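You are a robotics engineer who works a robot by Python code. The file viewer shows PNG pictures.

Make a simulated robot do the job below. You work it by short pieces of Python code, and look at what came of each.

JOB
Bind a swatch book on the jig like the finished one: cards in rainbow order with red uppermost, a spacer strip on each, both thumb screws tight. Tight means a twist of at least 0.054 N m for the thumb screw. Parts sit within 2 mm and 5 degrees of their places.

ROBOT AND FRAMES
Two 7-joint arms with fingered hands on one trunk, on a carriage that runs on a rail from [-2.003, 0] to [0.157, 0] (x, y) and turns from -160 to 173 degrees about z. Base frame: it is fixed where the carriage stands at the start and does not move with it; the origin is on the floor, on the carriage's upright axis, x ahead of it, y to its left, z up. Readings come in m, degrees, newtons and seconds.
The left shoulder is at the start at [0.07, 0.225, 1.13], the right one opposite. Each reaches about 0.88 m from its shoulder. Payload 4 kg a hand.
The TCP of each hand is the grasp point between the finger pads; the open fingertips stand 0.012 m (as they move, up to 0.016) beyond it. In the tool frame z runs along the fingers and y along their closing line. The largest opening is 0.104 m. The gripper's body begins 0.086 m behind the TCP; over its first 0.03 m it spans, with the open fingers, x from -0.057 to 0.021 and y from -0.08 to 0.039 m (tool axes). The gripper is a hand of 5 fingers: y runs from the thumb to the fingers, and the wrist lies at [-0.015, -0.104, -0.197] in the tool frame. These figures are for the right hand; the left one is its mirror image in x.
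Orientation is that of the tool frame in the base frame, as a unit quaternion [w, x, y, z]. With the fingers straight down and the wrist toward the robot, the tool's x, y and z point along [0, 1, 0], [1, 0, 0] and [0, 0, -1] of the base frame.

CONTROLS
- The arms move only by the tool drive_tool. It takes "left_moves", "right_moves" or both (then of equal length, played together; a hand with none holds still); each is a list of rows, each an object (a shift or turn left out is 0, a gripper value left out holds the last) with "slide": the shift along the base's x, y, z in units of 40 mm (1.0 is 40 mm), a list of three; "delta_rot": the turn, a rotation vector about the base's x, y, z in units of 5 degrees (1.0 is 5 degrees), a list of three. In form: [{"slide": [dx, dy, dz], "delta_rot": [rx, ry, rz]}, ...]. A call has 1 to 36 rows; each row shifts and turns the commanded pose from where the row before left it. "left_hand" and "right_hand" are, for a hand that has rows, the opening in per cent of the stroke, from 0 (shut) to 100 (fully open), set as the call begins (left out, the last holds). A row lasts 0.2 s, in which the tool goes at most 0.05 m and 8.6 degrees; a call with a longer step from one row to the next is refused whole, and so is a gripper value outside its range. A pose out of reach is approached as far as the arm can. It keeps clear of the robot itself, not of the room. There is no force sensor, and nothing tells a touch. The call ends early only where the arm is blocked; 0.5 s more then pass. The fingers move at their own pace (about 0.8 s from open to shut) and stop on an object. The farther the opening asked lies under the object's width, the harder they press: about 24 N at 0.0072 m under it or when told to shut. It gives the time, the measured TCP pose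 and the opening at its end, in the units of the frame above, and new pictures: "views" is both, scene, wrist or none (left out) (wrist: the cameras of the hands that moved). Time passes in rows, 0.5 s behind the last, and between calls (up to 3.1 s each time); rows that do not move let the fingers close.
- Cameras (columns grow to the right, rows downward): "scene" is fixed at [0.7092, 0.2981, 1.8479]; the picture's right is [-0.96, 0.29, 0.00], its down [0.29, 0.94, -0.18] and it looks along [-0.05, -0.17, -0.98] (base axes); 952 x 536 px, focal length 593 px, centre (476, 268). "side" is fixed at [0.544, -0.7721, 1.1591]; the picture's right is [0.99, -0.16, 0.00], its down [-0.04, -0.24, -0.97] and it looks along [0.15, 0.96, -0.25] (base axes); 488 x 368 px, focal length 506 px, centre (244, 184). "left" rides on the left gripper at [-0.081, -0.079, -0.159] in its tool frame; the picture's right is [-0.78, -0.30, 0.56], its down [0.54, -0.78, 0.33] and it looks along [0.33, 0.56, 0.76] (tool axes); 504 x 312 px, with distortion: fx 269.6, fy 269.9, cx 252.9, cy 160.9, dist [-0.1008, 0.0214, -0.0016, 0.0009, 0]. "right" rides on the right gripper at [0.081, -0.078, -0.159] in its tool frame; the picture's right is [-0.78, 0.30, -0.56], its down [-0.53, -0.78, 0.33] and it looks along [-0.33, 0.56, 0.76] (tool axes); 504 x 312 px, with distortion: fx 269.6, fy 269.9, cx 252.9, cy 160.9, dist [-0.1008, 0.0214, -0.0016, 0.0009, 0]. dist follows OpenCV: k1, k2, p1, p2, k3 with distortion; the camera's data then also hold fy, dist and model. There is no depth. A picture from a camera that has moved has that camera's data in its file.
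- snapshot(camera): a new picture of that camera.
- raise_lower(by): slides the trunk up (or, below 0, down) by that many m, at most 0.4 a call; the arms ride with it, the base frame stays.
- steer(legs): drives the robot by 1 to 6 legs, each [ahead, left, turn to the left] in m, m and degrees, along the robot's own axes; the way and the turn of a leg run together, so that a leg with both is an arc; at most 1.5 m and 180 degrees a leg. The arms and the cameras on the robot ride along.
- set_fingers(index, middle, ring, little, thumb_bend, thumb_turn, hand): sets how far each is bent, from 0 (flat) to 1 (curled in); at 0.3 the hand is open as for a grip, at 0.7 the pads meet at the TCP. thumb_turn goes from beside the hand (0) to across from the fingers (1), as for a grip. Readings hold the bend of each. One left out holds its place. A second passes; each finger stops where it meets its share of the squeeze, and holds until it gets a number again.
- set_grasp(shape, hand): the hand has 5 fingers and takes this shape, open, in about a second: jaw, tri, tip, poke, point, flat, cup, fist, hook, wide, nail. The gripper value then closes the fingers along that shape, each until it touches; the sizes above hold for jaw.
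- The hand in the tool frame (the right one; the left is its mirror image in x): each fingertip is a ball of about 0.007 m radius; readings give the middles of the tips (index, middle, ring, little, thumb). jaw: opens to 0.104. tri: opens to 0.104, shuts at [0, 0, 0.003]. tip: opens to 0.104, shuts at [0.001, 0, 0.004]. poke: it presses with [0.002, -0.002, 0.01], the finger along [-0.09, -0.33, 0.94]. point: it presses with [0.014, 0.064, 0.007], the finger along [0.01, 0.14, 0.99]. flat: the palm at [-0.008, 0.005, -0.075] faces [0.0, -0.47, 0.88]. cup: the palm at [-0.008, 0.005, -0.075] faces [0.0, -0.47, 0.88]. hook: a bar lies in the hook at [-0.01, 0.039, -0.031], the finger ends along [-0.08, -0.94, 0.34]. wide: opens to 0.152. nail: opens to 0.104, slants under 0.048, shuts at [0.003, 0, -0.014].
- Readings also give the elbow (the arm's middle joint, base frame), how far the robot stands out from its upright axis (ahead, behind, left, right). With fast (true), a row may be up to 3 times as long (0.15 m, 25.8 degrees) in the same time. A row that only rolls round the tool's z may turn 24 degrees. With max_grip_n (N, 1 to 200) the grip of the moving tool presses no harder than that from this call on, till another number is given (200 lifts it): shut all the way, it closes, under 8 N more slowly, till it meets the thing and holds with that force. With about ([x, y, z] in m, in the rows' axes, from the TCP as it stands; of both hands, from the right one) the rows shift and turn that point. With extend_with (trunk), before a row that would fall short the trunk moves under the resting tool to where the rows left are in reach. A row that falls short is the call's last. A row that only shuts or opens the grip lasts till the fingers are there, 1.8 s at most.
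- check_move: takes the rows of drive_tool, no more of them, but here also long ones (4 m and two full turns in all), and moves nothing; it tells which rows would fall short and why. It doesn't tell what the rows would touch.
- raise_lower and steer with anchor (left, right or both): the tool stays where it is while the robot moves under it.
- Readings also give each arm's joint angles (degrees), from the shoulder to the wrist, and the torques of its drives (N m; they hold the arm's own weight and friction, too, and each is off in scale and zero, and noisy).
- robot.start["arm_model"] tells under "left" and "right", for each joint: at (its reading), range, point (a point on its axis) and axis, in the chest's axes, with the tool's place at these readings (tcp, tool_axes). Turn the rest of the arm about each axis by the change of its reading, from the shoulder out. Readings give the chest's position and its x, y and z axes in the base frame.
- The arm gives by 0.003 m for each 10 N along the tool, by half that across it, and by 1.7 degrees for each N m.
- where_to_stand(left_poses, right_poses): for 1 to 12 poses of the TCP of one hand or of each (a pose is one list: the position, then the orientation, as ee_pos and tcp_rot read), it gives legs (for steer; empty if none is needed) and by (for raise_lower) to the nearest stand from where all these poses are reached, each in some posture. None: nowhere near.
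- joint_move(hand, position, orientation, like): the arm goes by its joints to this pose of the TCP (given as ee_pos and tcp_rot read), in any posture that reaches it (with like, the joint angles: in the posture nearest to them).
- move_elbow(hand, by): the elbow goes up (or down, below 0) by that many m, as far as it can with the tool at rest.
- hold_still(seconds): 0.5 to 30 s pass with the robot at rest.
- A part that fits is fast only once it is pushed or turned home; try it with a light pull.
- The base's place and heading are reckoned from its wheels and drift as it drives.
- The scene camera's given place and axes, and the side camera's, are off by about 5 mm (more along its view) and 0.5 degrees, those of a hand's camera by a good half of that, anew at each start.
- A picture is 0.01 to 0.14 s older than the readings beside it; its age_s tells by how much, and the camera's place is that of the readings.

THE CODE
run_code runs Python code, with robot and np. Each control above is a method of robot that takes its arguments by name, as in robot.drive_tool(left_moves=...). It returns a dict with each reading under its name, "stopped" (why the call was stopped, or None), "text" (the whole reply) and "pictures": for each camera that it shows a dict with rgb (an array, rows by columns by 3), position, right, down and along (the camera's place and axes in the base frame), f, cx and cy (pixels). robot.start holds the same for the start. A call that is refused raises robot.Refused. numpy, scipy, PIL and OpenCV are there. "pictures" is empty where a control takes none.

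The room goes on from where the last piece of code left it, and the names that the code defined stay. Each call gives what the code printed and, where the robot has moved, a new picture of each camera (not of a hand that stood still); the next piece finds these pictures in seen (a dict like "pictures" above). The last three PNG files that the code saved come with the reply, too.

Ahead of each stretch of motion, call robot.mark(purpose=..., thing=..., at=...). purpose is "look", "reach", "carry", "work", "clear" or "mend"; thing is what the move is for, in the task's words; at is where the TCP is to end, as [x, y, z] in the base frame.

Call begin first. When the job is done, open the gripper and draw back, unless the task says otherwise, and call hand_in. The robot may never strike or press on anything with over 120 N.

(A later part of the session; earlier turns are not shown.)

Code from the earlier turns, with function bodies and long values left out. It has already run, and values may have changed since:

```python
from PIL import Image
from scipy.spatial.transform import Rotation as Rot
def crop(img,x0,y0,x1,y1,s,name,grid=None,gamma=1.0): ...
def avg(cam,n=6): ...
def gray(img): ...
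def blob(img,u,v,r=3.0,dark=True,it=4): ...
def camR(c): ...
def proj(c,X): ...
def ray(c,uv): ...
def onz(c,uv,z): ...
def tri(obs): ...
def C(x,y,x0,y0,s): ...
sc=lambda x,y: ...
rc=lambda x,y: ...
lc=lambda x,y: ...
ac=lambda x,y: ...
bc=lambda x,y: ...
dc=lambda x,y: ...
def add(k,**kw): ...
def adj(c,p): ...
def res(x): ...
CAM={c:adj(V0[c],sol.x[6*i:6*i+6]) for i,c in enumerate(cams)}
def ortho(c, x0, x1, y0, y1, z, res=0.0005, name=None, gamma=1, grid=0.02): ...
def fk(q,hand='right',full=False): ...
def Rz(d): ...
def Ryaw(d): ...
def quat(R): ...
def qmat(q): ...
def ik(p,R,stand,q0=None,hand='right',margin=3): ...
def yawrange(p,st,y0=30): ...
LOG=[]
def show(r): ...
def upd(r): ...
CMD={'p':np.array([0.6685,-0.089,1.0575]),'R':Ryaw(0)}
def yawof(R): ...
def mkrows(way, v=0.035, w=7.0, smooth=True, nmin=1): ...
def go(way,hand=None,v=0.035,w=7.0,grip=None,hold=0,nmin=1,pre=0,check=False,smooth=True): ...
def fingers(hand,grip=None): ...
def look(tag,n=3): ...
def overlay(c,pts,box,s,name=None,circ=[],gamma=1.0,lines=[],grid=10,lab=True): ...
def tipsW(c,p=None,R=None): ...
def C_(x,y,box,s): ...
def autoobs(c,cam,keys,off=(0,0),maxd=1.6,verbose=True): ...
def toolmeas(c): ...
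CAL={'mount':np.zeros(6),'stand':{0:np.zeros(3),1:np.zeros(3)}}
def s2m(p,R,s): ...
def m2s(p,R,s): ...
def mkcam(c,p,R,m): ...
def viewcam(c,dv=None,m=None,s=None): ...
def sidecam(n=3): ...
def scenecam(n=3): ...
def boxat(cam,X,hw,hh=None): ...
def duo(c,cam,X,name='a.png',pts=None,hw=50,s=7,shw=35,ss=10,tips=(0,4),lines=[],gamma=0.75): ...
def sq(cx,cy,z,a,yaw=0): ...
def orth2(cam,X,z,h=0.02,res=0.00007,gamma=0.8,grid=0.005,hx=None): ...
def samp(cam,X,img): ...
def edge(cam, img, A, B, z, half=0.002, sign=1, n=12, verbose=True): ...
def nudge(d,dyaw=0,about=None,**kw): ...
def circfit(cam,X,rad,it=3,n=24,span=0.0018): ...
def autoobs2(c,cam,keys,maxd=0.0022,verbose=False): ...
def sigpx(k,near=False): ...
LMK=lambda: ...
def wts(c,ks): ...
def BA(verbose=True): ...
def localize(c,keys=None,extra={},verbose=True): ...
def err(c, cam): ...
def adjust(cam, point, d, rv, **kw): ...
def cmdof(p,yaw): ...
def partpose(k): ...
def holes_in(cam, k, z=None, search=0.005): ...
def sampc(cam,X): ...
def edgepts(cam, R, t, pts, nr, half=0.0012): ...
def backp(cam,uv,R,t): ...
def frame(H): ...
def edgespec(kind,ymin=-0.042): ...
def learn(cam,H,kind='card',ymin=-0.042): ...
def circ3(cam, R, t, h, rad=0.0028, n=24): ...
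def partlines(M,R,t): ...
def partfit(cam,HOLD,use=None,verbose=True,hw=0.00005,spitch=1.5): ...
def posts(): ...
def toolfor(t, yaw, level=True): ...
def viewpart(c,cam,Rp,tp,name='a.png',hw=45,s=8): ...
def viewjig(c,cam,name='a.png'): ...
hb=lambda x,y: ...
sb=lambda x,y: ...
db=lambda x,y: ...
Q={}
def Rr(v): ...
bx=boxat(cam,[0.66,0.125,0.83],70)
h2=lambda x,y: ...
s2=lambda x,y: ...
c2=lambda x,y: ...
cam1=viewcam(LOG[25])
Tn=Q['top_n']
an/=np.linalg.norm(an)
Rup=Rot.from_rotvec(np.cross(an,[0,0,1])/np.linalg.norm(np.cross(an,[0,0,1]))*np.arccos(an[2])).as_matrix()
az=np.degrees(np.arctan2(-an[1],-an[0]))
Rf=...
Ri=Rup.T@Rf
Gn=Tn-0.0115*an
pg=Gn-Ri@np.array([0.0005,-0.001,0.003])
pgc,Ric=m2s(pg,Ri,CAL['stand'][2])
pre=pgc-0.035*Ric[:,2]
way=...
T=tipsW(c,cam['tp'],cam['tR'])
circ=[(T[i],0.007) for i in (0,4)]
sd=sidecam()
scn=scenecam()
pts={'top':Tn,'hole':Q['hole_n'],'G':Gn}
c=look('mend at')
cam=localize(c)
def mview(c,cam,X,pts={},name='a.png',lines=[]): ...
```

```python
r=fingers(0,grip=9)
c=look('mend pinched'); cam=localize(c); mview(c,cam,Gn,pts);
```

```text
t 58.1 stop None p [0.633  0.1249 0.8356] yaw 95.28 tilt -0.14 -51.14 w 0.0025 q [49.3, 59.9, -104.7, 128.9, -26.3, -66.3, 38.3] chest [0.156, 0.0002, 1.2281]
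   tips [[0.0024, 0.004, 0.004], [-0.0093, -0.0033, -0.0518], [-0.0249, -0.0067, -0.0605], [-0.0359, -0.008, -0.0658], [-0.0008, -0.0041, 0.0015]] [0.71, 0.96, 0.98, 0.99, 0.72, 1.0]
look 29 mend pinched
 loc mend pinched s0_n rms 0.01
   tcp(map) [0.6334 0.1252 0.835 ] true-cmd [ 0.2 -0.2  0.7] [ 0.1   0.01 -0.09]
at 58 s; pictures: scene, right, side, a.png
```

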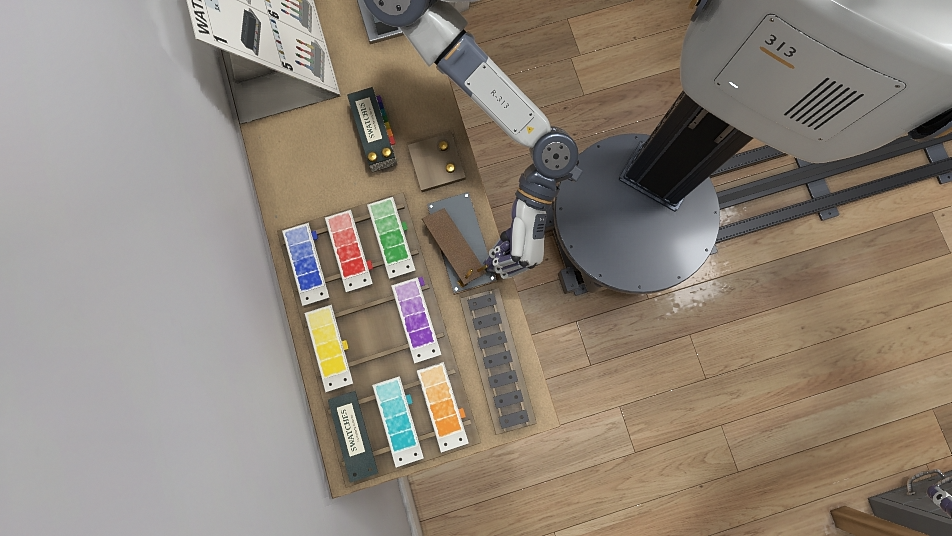

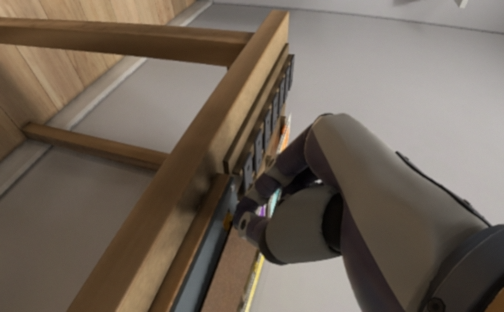

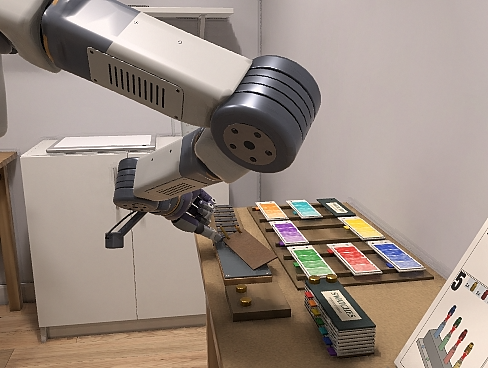

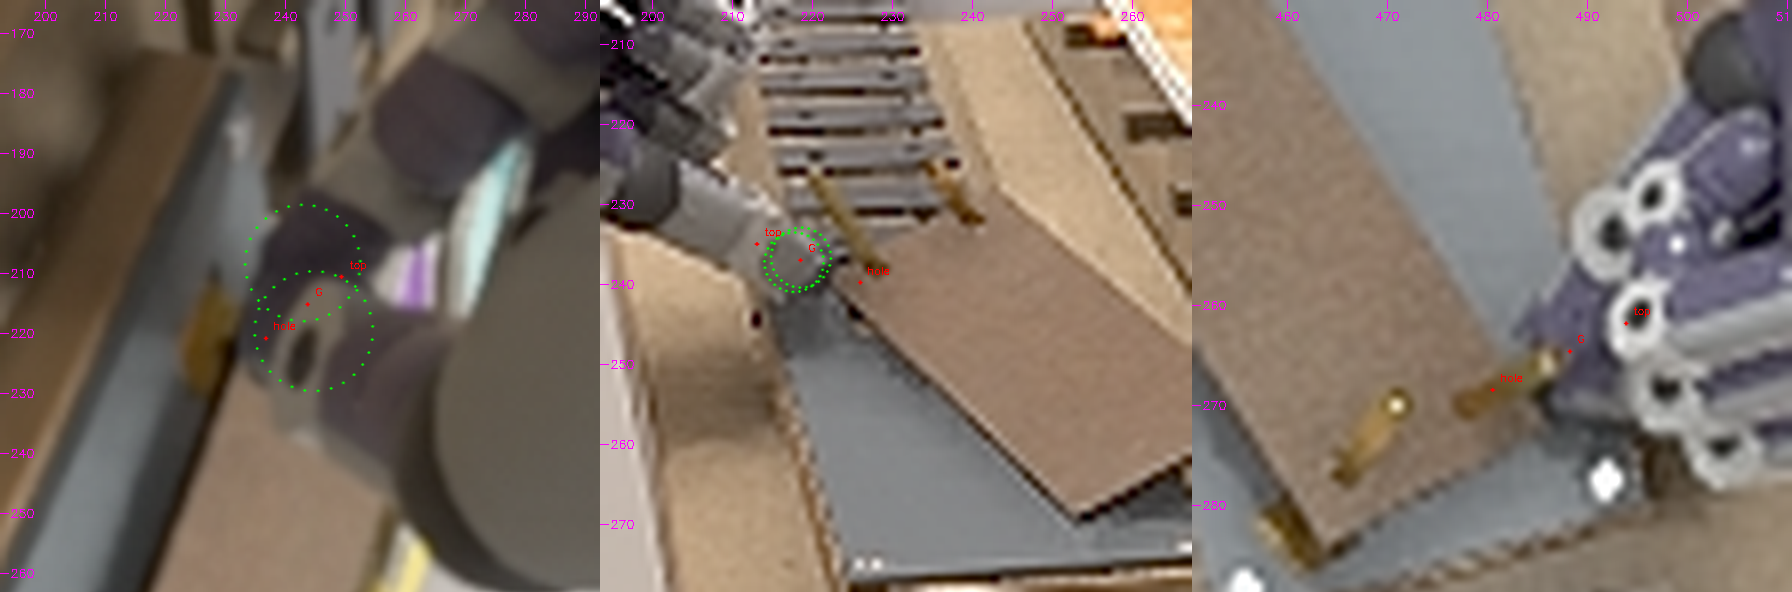

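```python
sd=sidecam(5); scn=scenecam(5)
overlay(sd,{},(205,210,285,280),14,'a.png',gamma=0.65)
overlay(scn,{},(415,200,505,295),11,'b.png',gamma=0.7)
overlay(cam,{},(195,175,295,312),8,'c.png',gamma=0.5);
```

```text
at 58 s; pictures: a.png, b.png, c.png
```

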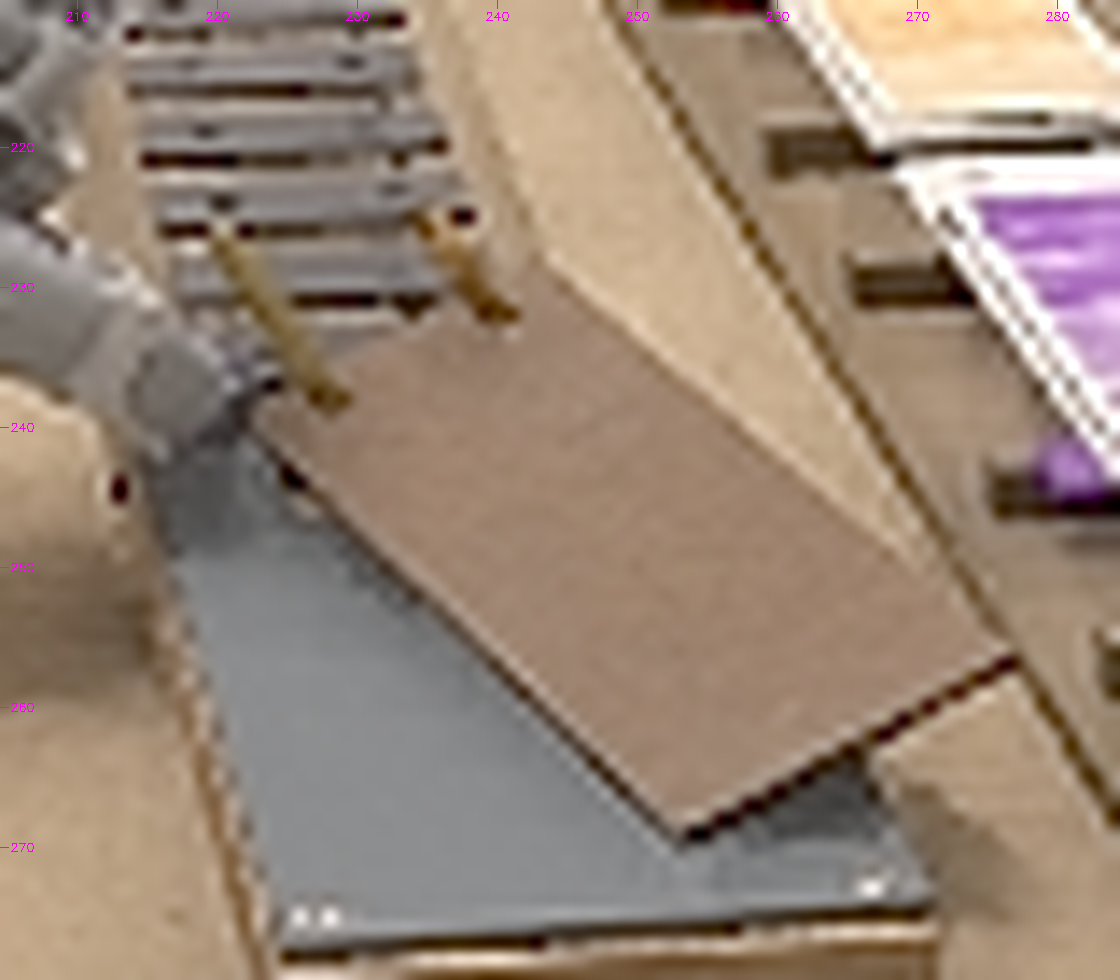

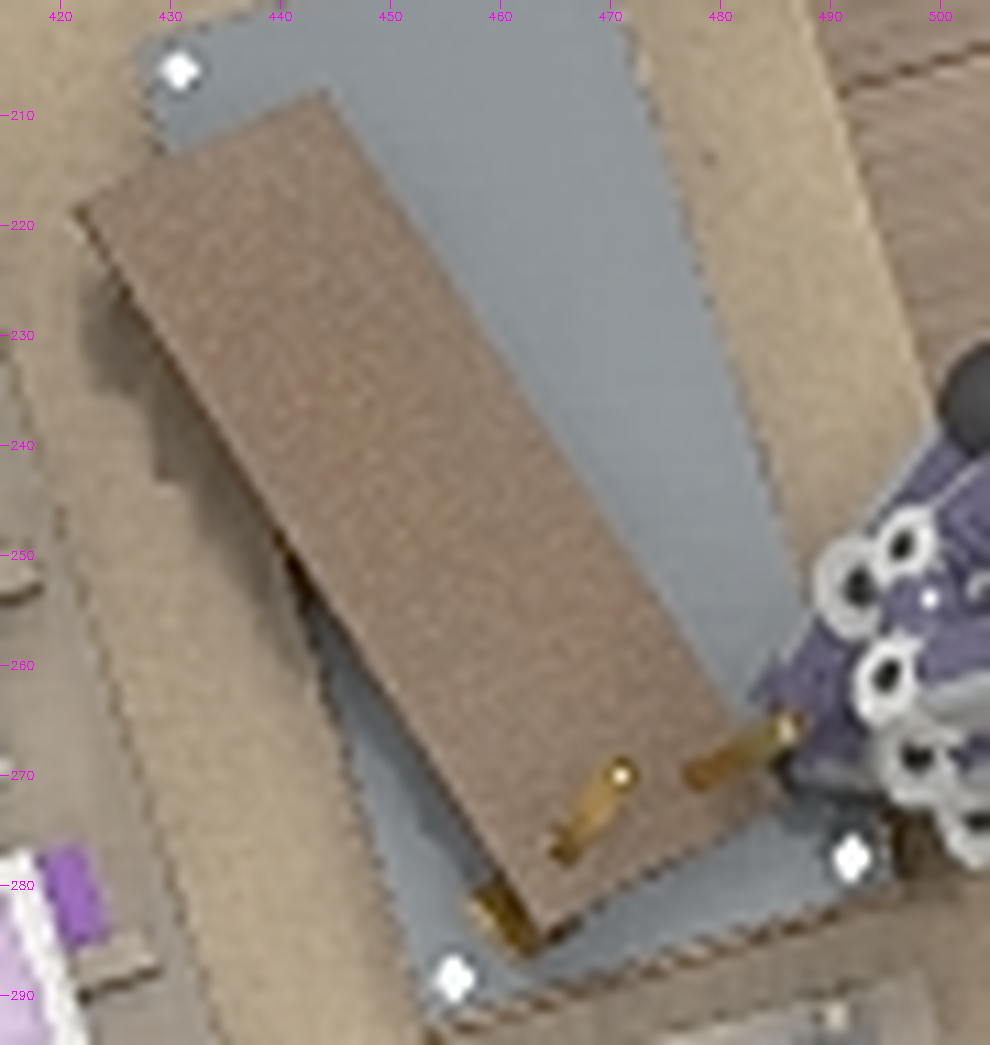

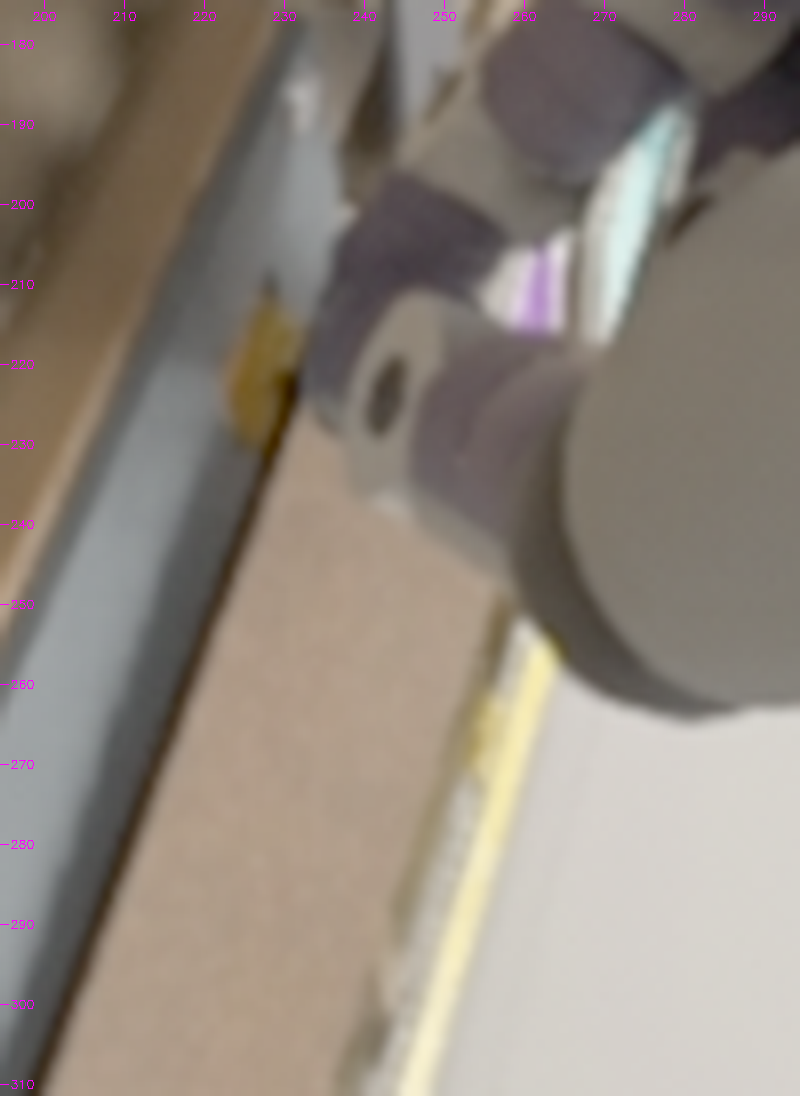

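```python
s3=lambda x,y:C_(x,y,(205,210),14); c3=lambda x,y:C_(x,y,(415,200),11)
for k,o in {'top_n':[(sd,s3(218,232)),(scn,c3(790,726))],'hole_n':[(sd,s3(330,400)),(scn,c3(697,778))],'top_f':[(sd,s3(422,220)),(scn,c3(622,771))],'hole_f':[(sd,s3(497,314)),(scn,c3(563,855))],
  'spine_far':[(sd,s3(540,252)),(scn,c3(541,935))],'spine_near':[(sd,s3(240,398)),(scn,c3(778,815))],'end_far':[(sd,s3(1018,655)),(scn,c3(78,205))],'end_near':[(sd,s3(681,832)),(scn,c3(322,88))]}.items():
    Q[k]=tri(o); print(k,Q[k],[np.round(proj(c_,Q[k])[0]-u,1).tolist() for c_,u in o])
for a,b in (('spine_far','spine_near'),('end_far','end_near'),('spine_far','end_far'),('top_f','hole_f'),('top_n','hole_n'),('hole_f','hole_n')): v=Q[a]-Q[b]; print(a,b,'%.4f'%np.linalg.norm(v),v/np.linalg.norm(v))
for s in 'nf':
    v=Q['top_'+s]-Q['hole_'+s]; print('base',s,Q['top_'+s]-0.0415*v/np.linalg.norm(v))
print(tipsW(c,cam['tp'],cam['tR']))
```

```text
top_n [0.64   0.1287 0.8528] [[0.4, 0.0], [0.4, -0.1]]
hole_n [0.6548 0.1281 0.8282] [[0.3, 0.0], [0.3, -0.1]]
top_f [0.6671 0.1279 0.8533] [[0.1, 0.0], [0.1, -0.0]]
hole_f [0.6787 0.1351 0.8366] [[0.3, -0.0], [0.3, -0.0]]
spine_far [0.6861 0.1467 0.8412] [[0.1, -0.0], [0.1, -0.0]]
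spine_near [0.6439 0.1371 0.8258] [[0.5, 0.0], [0.5, -0.1]]
end_far [0.723  0.0119 0.8337] [[-0.2, 0.0], [-0.2, 0.0]]
end_near [0.6799 0.0004 0.8187] [[-0.0, 0.0], [-0.0, 0.0]]
spine_far spine_near 0.0460 [0.919  0.2098 0.3339]
end_far end_near 0.0471 [0.9161 0.2431 0.3187]
spine_far end_far 0.1400 [-0.2637  0.9631  0.0533]
top_f hole_f 0.0215 [-0.5394 -0.3332  0.7733]
top_n hole_n 0.0288 [-0.5145  0.0209  0.8572]
hole_f hole_n 0.0263 [0.909  0.2649 0.3218]
base n [0.6613 0.1278 0.8172]
base f [0.6895 0.1417 0.8212]
[array([0.6346, 0.1293, 0.8306]), array([0.5993, 0.1186, 0.8747]), array([0.6026, 0.1155, 0.8923]), array([0.6055, 0.1144, 0.9042]), array([0.6354, 0.1213, 0.8346])]
at 58 s; pictures: none, as the robot has not moved
```

```python
e1=onz(scn,c3(477,892),0.8255); e2=onz(scn,c3(523,950),0.8255); print(e1,e2,np.degrees(np.arctan2(*(e2-e1)[[1,0]])))
Tf=Q['top_f']; af=Tf-Q['hole_f']; af/=np.linalg.norm(af)
af2=Tf-((e1+e2)/2+0.007*np.array([-0.655,-0.405,-0.635])); print(af,af2/np.linalg.norm(af2),np.linalg.norm(af2))
af=af+af2/np.linalg.norm(af2); af/=np.linalg.norm(af); azf=np.degrees(np.arctan2(-af[1],-af[0])); print(af,azf,np.degrees(np.arccos(af[2])))
def upright(a): n=np.cross(a,[0,0,1]); return Rot.from_rotvec(n/np.linalg.norm(n)*np.arccos(a[2])).as_matrix()
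Rf=Rz(azf+90)@Ryaw(0)@Rr([0,10,0])
if (Rf@[0,0,-1])[0]<0: Rf=Rz(azf+90)@Ryaw(0)@Rr([0,-10,0])
Ri=upright(af).T@Rf; Gf=Tf-0.009*af
pg=Gf-Ri@np.array([0.0014,-0.0005,0.003]); print(pg,Ri)
pgc,Ric=m2s(pg,Ri,CAL['stand'][2]); pre=pgc-0.028*Ric[:,2]
def mid(Ra,Rb,f): return Rot.from_rotvec(f*Rot.from_matrix(Rb@Ra.T).as_rotvec()).as_matrix()@Ra
p=CMD['p'].copy(); R=CMD['R']
way=[(p-0.022*R[:,2],R),([0.628,0.122,0.882],mid(R,Ric,0.5)),(pre,Ric)]
go(way,check=True)
robot.mark(purpose='mend',thing='far binding post',at=[float(x) for x in pgc])
go(way[:1],v=0.02)
go(way[1:],hand=13,v=0.02)
c=look('mend far pre'); cam=localize(c); pts={'tn':Q['top_n'],'hn':Q['hole_n'],'tf':Tf,'hf':Q['hole_f']}; print('G in tool',cam['tR'].T@(Gf-cam['tp']))
sd,scn=mview(c,cam,Gf,pts)
overlay(cam,pts,boxat(cam,Gf,45),11,'b.png',gamma=0.7);
```

```text
[0.6936 0.1348 0.8255] [0.6893 0.1458 0.8255] 111.32785526541392
[-0.5394 -0.3332  0.7733] [-0.5059 -0.2457  0.8268] 0.03895070481596852
[-0.5234 -0.2899  0.8012] 28.978532511662834 36.75204248169831
[0.6715 0.1309 0.8494] [[-0.7812 -0.4845  0.3938]
 [-0.4326  0.8748  0.2181]
 [-0.4501  0.     -0.893 ]]
every row is in reach
right fingertips at the last pose, as now bent (base frame): [[0.658, 0.129, 0.872], [0.649, 0.115, 0.926], [0.66, 0.117, 0.94], [0.666, 0.119, 0.95], [0.664, 0.121, 0.873]]
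t 59.0 stop None p [0.6169 0.1236 0.8495] yaw 95.28 tilt -0.14 -51.14 w 0.0 q [49.7, 59.3, -105.7, 132.4, -25.8, -70.2, 37.0] chest [0.1557, 0.0001, 1.2301]
   rows 2 meas-cmd mm [ 1.0629 -0.145   1.4199]
t 60.7 stop None p [0.6602 0.1252 0.8765] yaw 118.89 tilt 0.02 -26.49 w 0.0148 q [85.8, 73.0, -119.6, 122.0, 53.3, -19.3, -18.8] chest [0.1558, 0.0003, 1.2301]
   rows 6 meas-cmd mm [0.0107 0.4043 2.139 ]
look 30 mend far pre
 loc mend far pre j_ln s0_f s0_n s1_f s1_n s2_n rms 0.14
   tcp(map) [0.661  0.1252 0.876 ] true-cmd [0.5 0.4 1.7] [-0.    0.1   0.05]
G in tool [ 0.0027 -0.0007  0.0322]
at 61 s; pictures: scene, right, side, a.png, b.png
```

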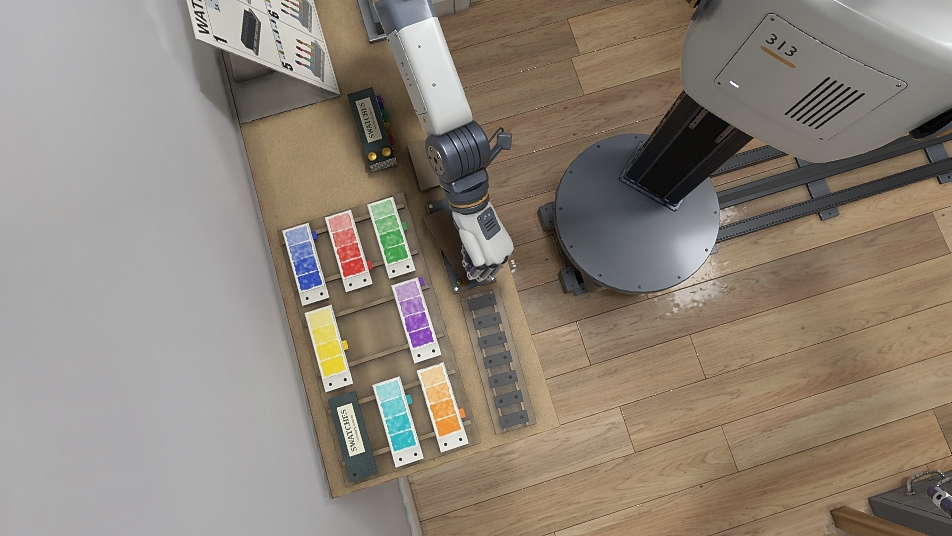

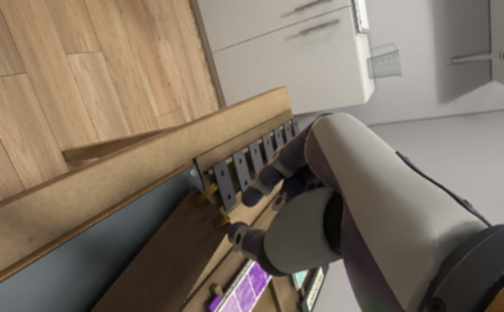

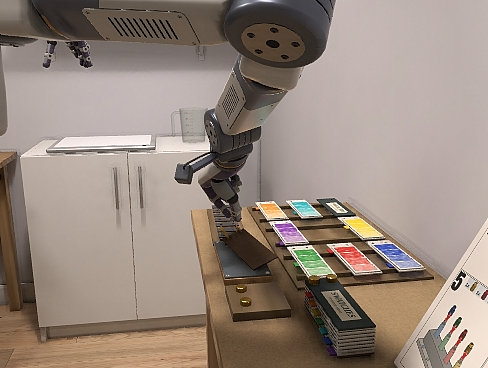

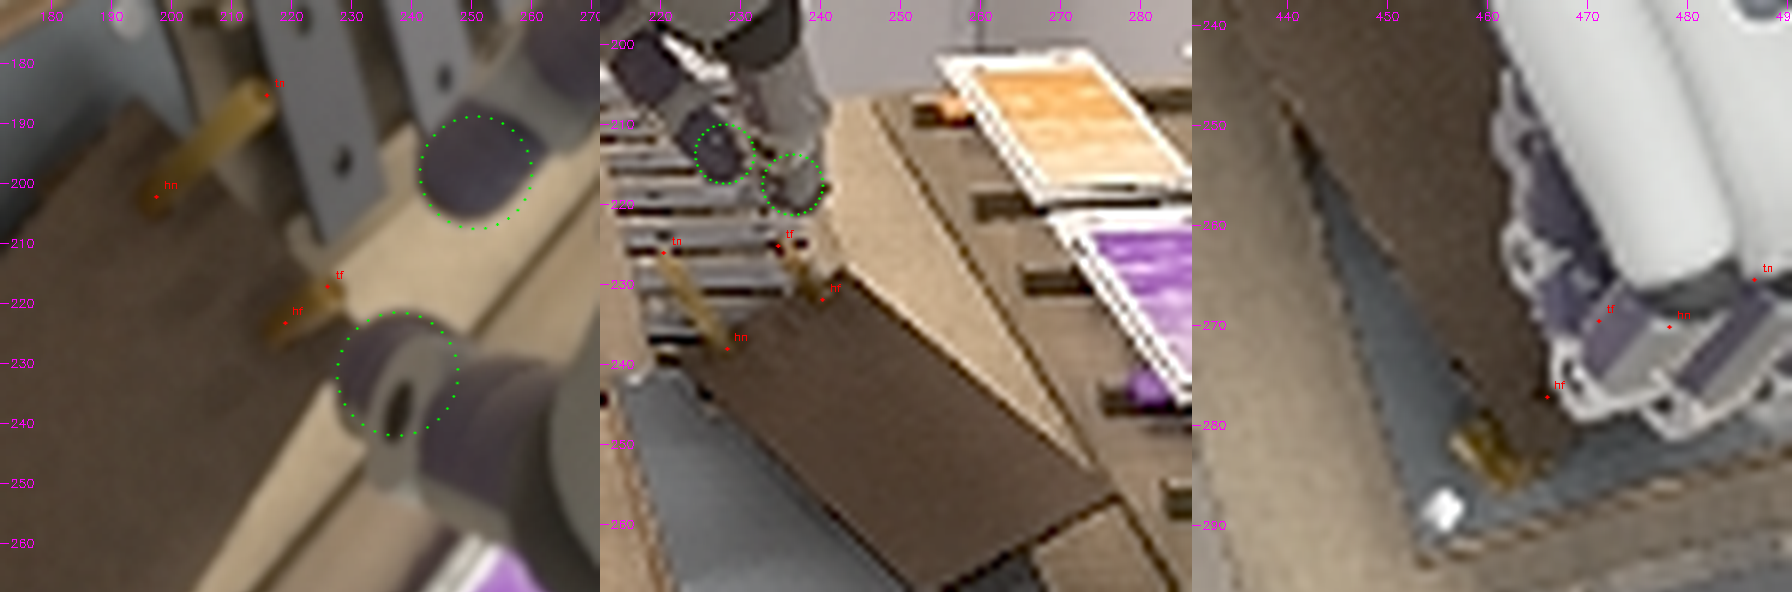

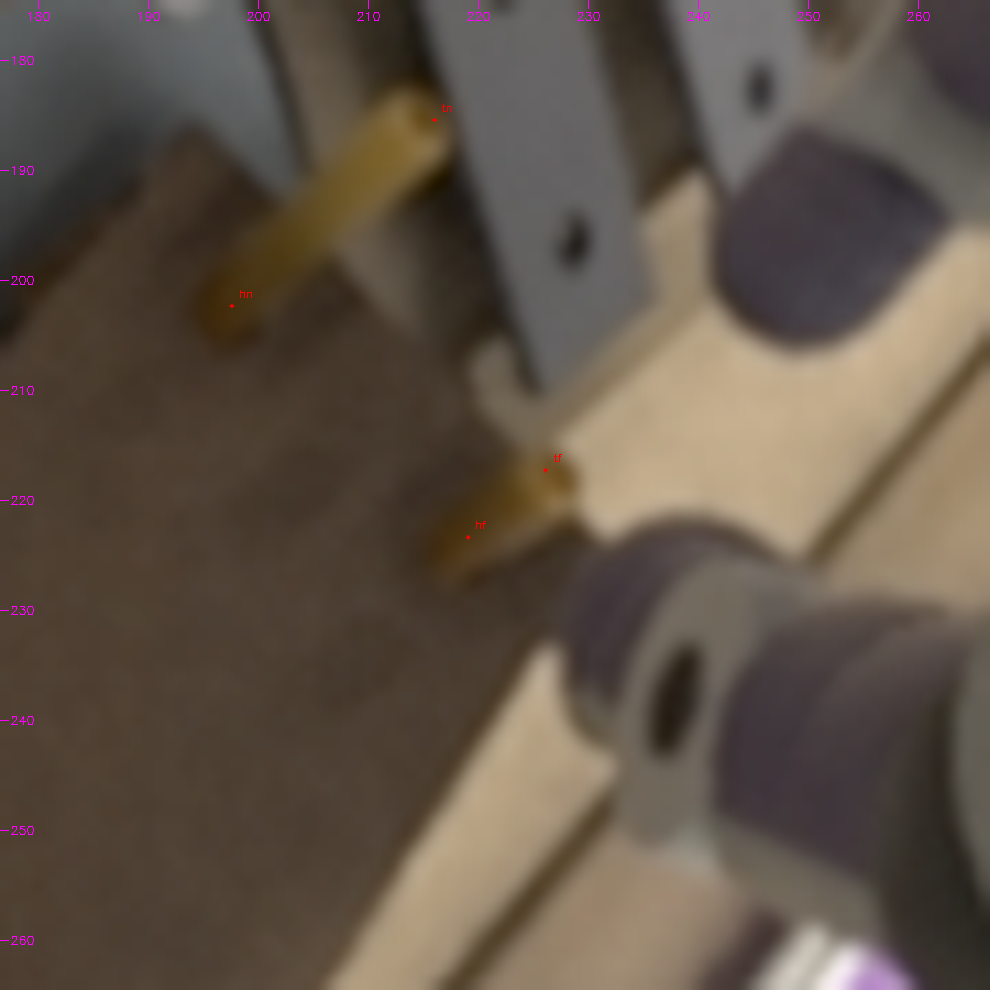

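```python
bx=boxat(cam,Gf,45); h3=lambda x,y:C_(x,y,bx,11); sdo=dict(CAM['side']); sco=dict(CAM['scene'])
for k,o in {'top_n':[(cam,h3(428,114)),(sdo,s3(218,232)),(sco,c3(790,726))],'hole_n':[(cam,h3(225,318)),(sdo,s3(330,400)),(sco,c3(697,778))],'top_f':[(cam,h3(553,478)),(sdo,s3(422,220)),(sco,c3(622,771))],'hole_f':[(cam,h3(455,552)),(sdo,s3(497,314)),(sco,c3(563,855))]}.items():
    A=np.zeros((3,3));b=np.zeros(3)
    for c_,uv in o:
        d=ray(c_,uv)[0]; w=(c_['f']/np.linalg.norm(Q[k]-c_['position']))**2; Mx=w*(np.eye(3)-np.outer(d,d)); A+=Mx;b+=Mx@c_['position']
    Q[k]=np.linalg.solve(A,b); print(k,Q[k],[np.round(proj(c_,Q[k])[0]-u,1).tolist() for c_,u in o])
Tf=Q['top_f']; a1=Tf-Q['hole_f']; a1/=np.linalg.norm(a1); print(a1,af); af=(a1+af)/np.linalg.norm(a1+af); Gf=Tf-0.0092*af
gt=cam['tR'].T@(Gf-cam['tp']); print('G in tool',gt)
go((CMD['p']+CMD['R']@(gt-np.array([0.0013,-0.0005,0.003]))+[0,0,0.0004],CMD['R']),v=0.012)
c=look('mend far at'); cam=localize(c); print('G in tool',cam['tR'].T@(Gf-cam['tp'])); pts={'tn':Q['top_n'],'hn':Q['hole_n'],'tf':Tf,'hf':Q['hole_f'],'G':Gf}
mview(c,cam,Gf,pts);
```

```text
top_n [0.6397 0.1287 0.8524] [[0.1, 0.2], [0.2, 0.2], [0.5, -0.1]]
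hole_n [0.6552 0.1275 0.828 ] [[0.1, -0.3], [0.6, 0.2], [-0.0, -0.3]]
top_f [0.6675 0.1278 0.8538] [[-0.1, -0.2], [0.3, -0.3], [-0.1, -0.1]]
hole_f [0.6792 0.1341 0.8361] [[0.2, -0.4], [0.6, 0.4], [-0.1, -0.4]]
[-0.527  -0.2881  0.7996] [-0.5234 -0.2899  0.8012]
G in tool [ 0.0021 -0.001   0.0321]
t 61.7 stop None p [0.6716 0.1317 0.8499] yaw 119.00 tilt 0.05 -26.48 w 0.0148 q [82.0, 69.8, -118.9, 117.0, 50.9, -16.2, -17.4] chest [0.1557, 0.0001, 1.2301]
   rows 3 meas-cmd mm [0.3796 1.3209 1.4616]
look 31 mend far at
 loc mend far at front_f j_ln s0_f s0_n s1_n s2_n s3_n rms 0.15
   tcp(map) [0.6722 0.1311 0.85  ] true-cmd [0.7 0.8 1.6] [-0.03  0.14  0.01]
G in tool [ 0.0018 -0.0007  0.0031]
at 62 s; pictures: scene, right, side, a.png
```

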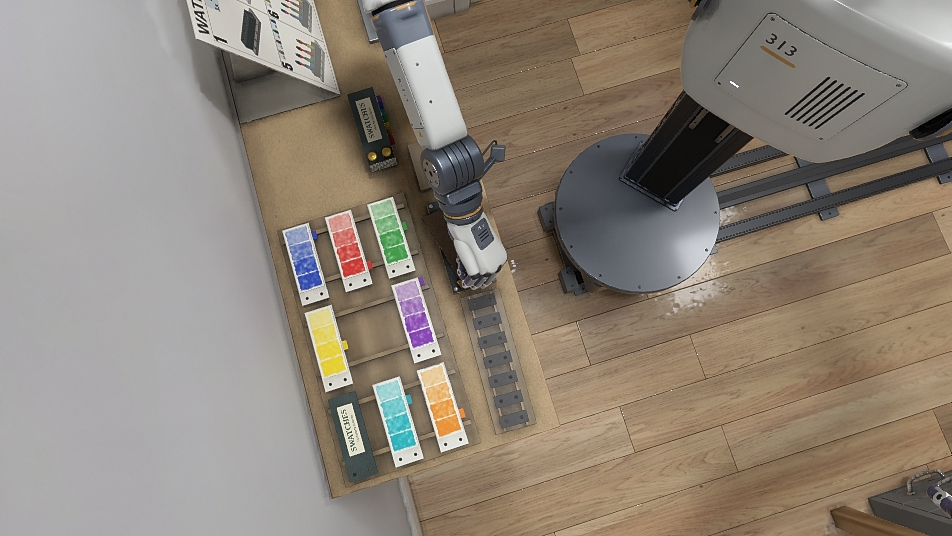

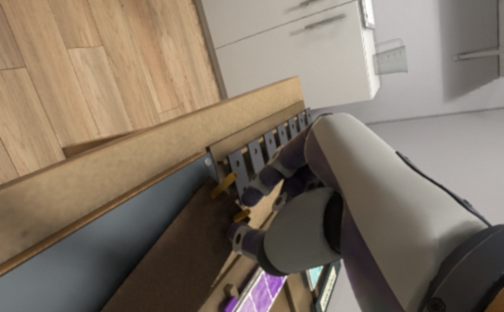

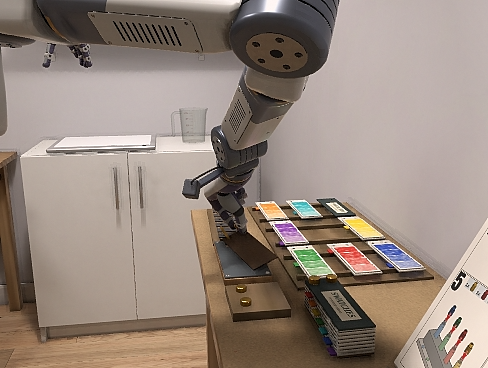

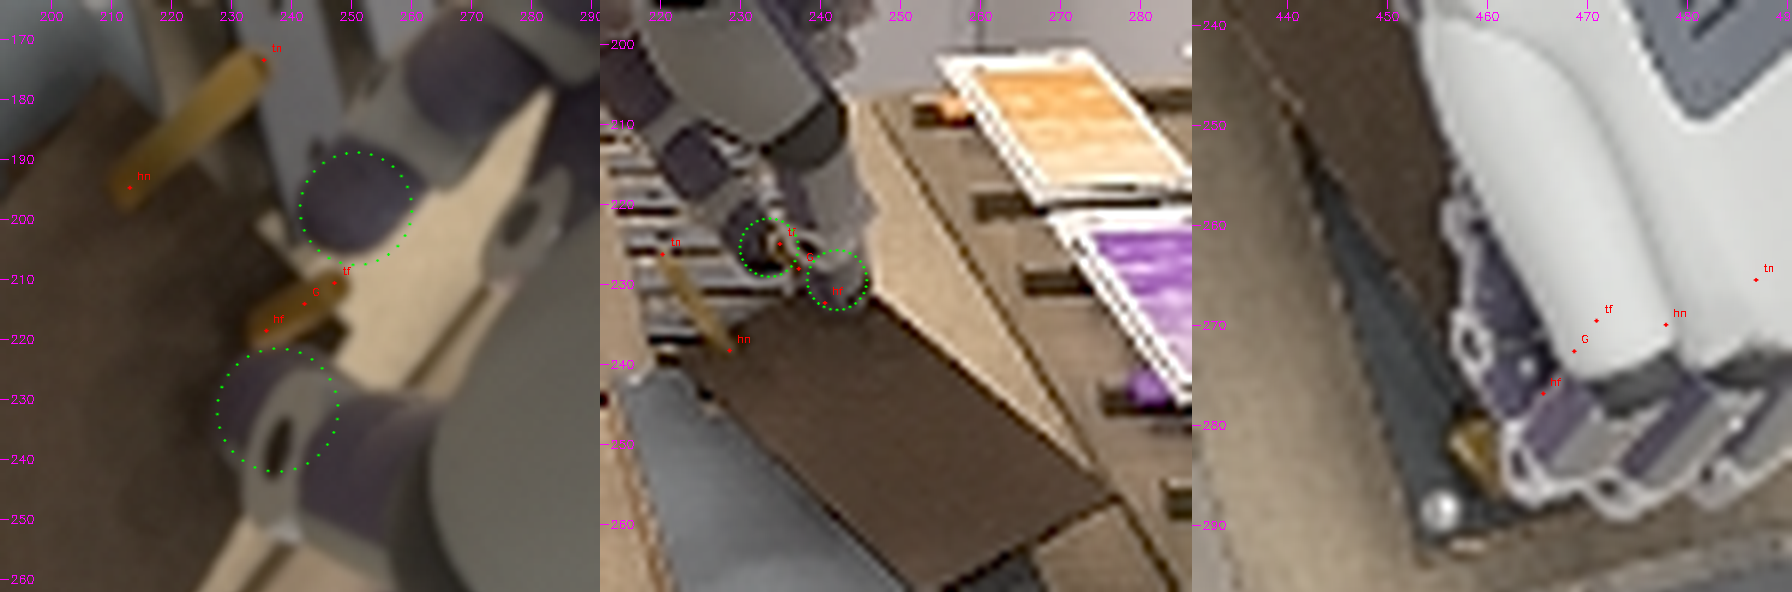

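```python
r=fingers(0,grip=7)
c=look('mend far pinched'); cam=localize(c); mview(c,cam,Gf,pts);
```

```text
t 63.0 stop None p [0.672  0.1316 0.8496] yaw 118.87 tilt 0.13 -26.46 w 0.0 q [82.0, 69.9, -118.9, 117.0, 50.8, -16.2, -17.4] chest [0.1558, 0.0002, 1.2301]
   tips [[0.0009, 0.0006, 0.0028], [-0.0079, -0.0037, -0.0522], [-0.0245, -0.0069, -0.0602], [-0.0367, -0.0065, -0.0656], [-0.001, -0.006, 0.0017]] [0.71, 0.96, 0.98, 0.99, 0.71, 1.0]
look 32 mend far pinched
 loc mend far pinched front_f j_ln s0_f s0_n s1_f s1_n s2_n s3_n rms 0.15
   tcp(map) [0.6725 0.131  0.8499] true-cmd [1.  0.6 1.4] [-0.06  0.1  -0.01]
at 65 s; pictures: scene, right, side, a.png
```

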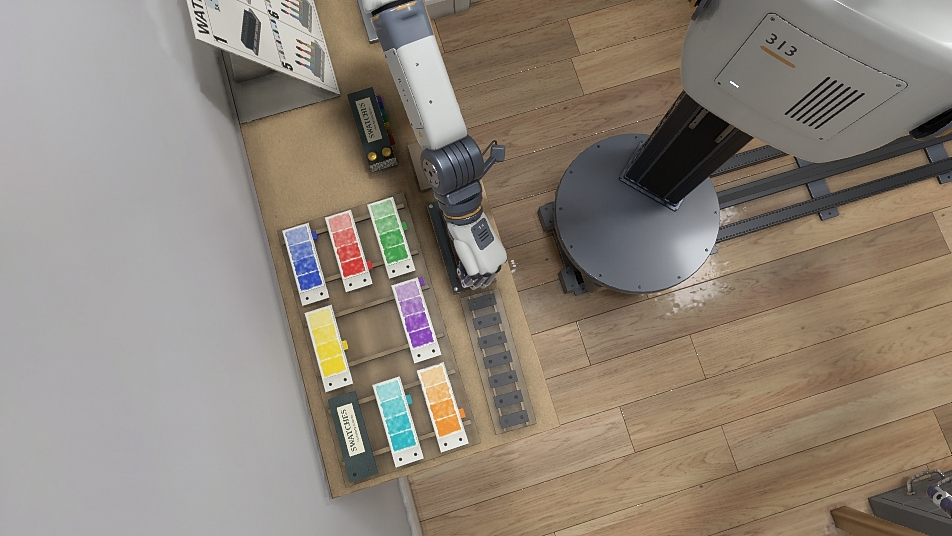

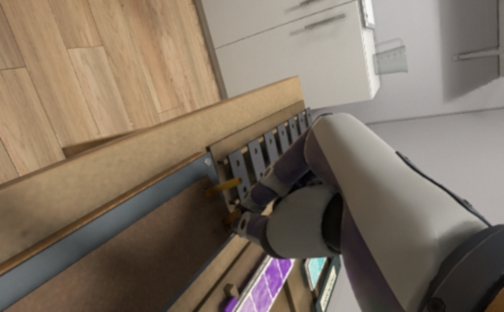

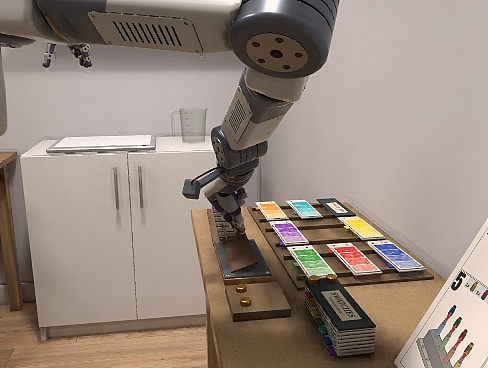

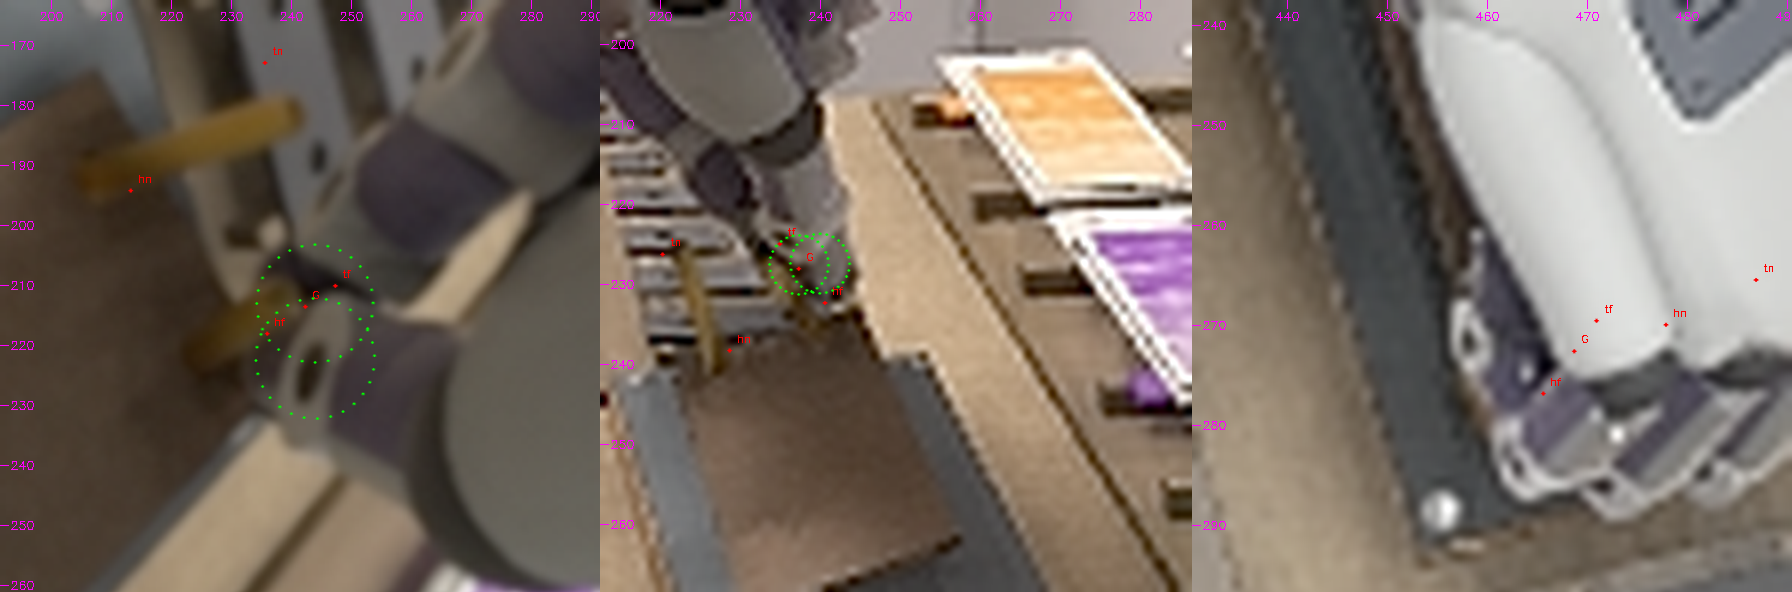

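```python
sd=sidecam(5)
overlay(sd,{},(205,210,285,280),14,'a.png',gamma=0.55)
overlay(cam,{},(165,145,275,255),10,'c.png',gamma=0.5);
```

```text
at 67 s; pictures: a.png, c.png
```

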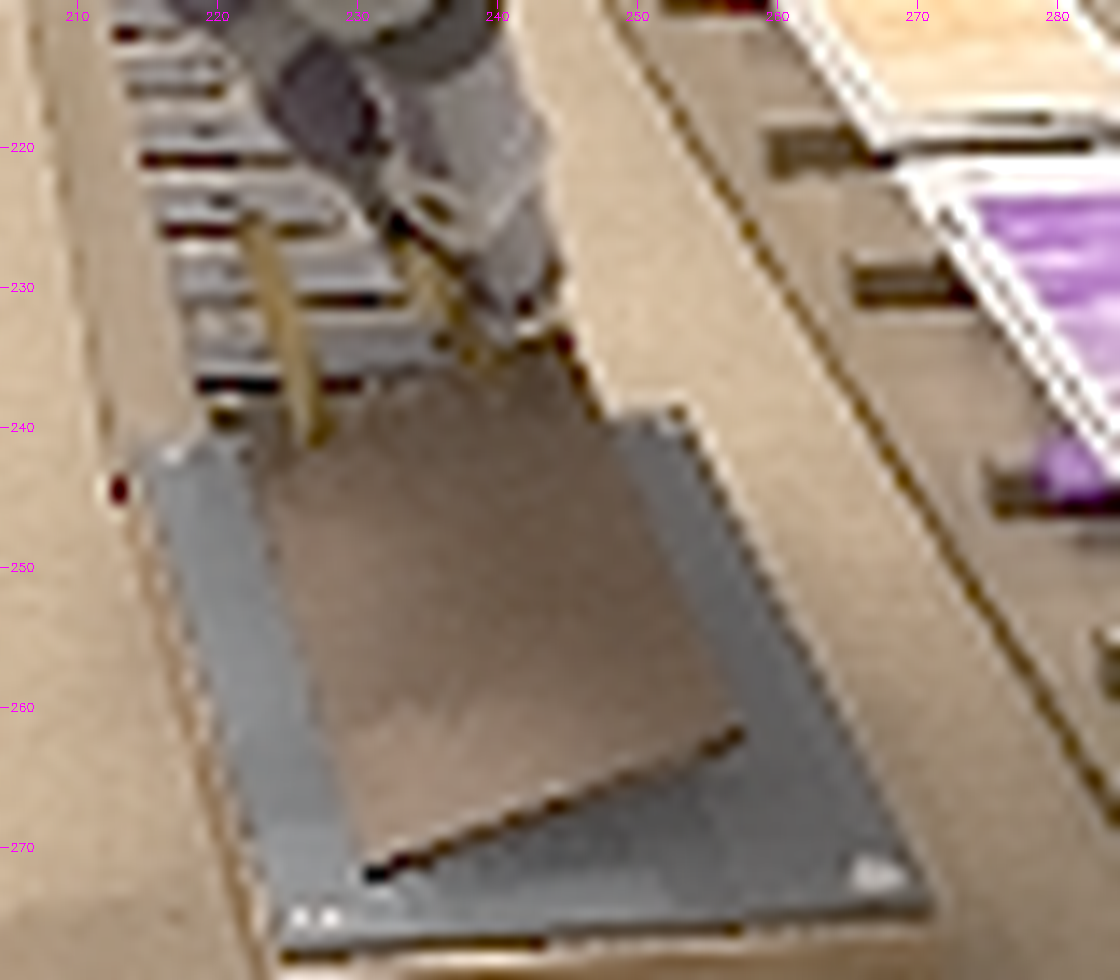

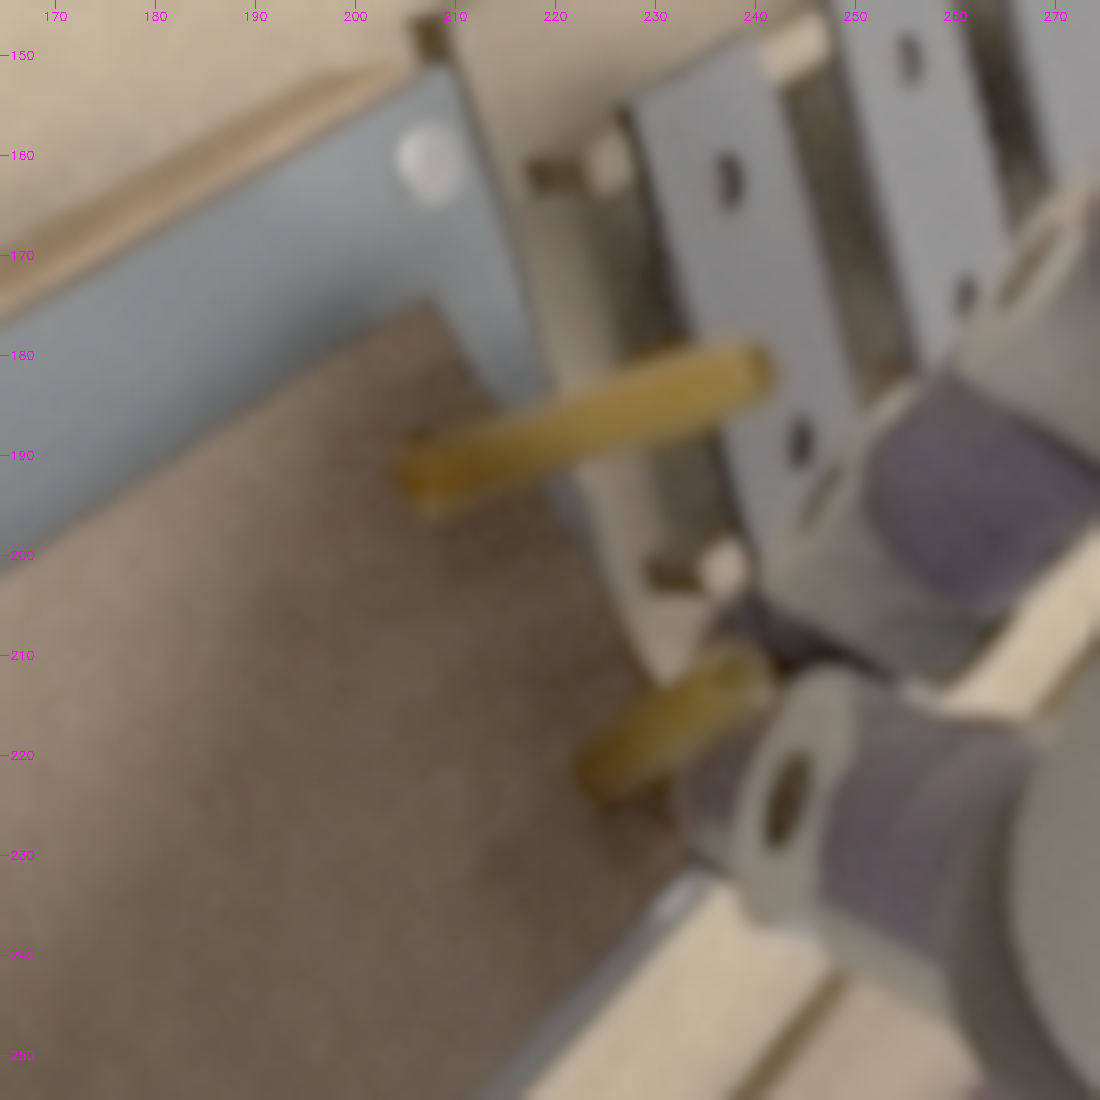

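```python
def wtri(o,X0):
    A=np.zeros((3,3));b=np.zeros(3)
    for c_,uv in o:
        d=ray(c_,uv)[0]; w=(c_['f']/np.linalg.norm(X0-c_['position']))**2; Mx=w*(np.eye(3)-np.outer(d,d)); A+=Mx;b+=Mx@c_['position']
    return np.linalg.solve(A,b)
h4=lambda x,y:C_(x,y,(165,145),10)
for k,o in {'top_n':[(cam,h4(762,368)),(sd,s3(250,217))],'hole_n':[(cam,h4(425,478)),(sd,s3(316,438))],'top_f':[(cam,h4(750,676)),(sd,s3(400,236))],'hole_f':[(cam,h4(605,777)),(sd,s3(485,368))],'spine_near':[(cam,h4(430,296)),(sd,s3(238,428))]}.items():
    Q[k]=wtri(o,Q[k]); print(k,Q[k],[np.round(proj(c_,Q[k])[0]-u,1).tolist() for c_,u in o])
for s in 'nf':
    v=Q['top_'+s]-Q['hole_'+s]; print('base',s,Q['top_'+s]-0.0415*v/np.linalg.norm(v),v/np.linalg.norm(v),np.linalg.norm(v))
print(Q['hole_f']-Q['hole_n'],onz(sd,s3(365,870),0.817))
print(tipsW(c,cam['tp'],cam['tR']))
```

```text
top_n [0.6444 0.1258 0.8567] [[-0.2, -0.2], [0.6, -0.5]]
hole_n [0.6526 0.1256 0.8243] [[-0.1, -0.1], [0.4, -0.3]]
top_f [0.6628 0.1175 0.8551] [[-0.1, -0.0], [0.1, -0.2]]
hole_f [0.6756 0.123  0.8344] [[-0.2, -0.2], [0.5, -0.5]]
spine_near [0.6419 0.1338 0.8226] [[0.0, 0.0], [-0.1, 0.1]]
base n [0.6546 0.1256 0.8165] [-0.2458  0.0041  0.9693] 0.033454109656890274
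base f [0.6841 0.1267 0.8207] [-0.5146 -0.2205  0.8286] 0.02497112871967552
[ 0.023  -0.0026  0.0101] [ 0.6418 -0.0006  0.817 ]
[array([0.6726, 0.1317, 0.847 ]), array([0.66  , 0.1198, 0.9001]), array([0.6714, 0.1225, 0.9147]), array([0.6786, 0.1269, 0.925 ]), array([0.6769, 0.1265, 0.8488])]
at 67 s; pictures: none, as the robot has not moved
```

```python
p=CMD['p'].copy(); R=CMD['R']
pe,Re=np.array([0.672,0.135,0.89]),Ryaw(45)
way=[(p-0.004*R[:,0]-0.006*R[:,2],R),(p-0.007*R[:,0]-0.026*R[:,2],R),(pe,Re)]
go(way,check=True)
robot.mark(purpose='mend',thing='far binding post',at=[0.672,0.135,0.89])
go(way[:2],v=0.01)
c=look('mend back off'); cam=localize(c); pts={k:Q[k] for k in('top_n','hole_n','top_f','hole_f')}; pts={k[0]+k[-1]:v for k,v in pts.items()}
sd,scn=mview(c,cam,Q['hole_f'],pts);
```

```text
every row is in reach
right fingertips at the last pose, as now bent (base frame): [[0.672, 0.138, 0.888], [0.676, 0.126, 0.939], [0.685, 0.113, 0.947], [0.692, 0.104, 0.952], [0.668, 0.13, 0.887]]
t 70.3 stop None p [0.6673 0.1264 0.8769] yaw 118.87 tilt 0.13 -26.46 w 0.0 q [87.1, 71.9, -121.1, 120.5, 54.1, -18.4, -19.1] chest [0.1567, -0.0001, 1.2328]
   rows 4 meas-cmd mm [ 0.8492 -1.3367  2.0937]
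look 33 mend back off
 loc mend back off j_ln s0_f s0_n s1_f s1_n s2_f rms 0.15
   tcp(map) [0.667  0.1274 0.8762] true-cmd [ 0.2 -0.3  1.4] [-0.1   0.11 -0.01]
at 72 s; pictures: scene, right, side, a.png
```

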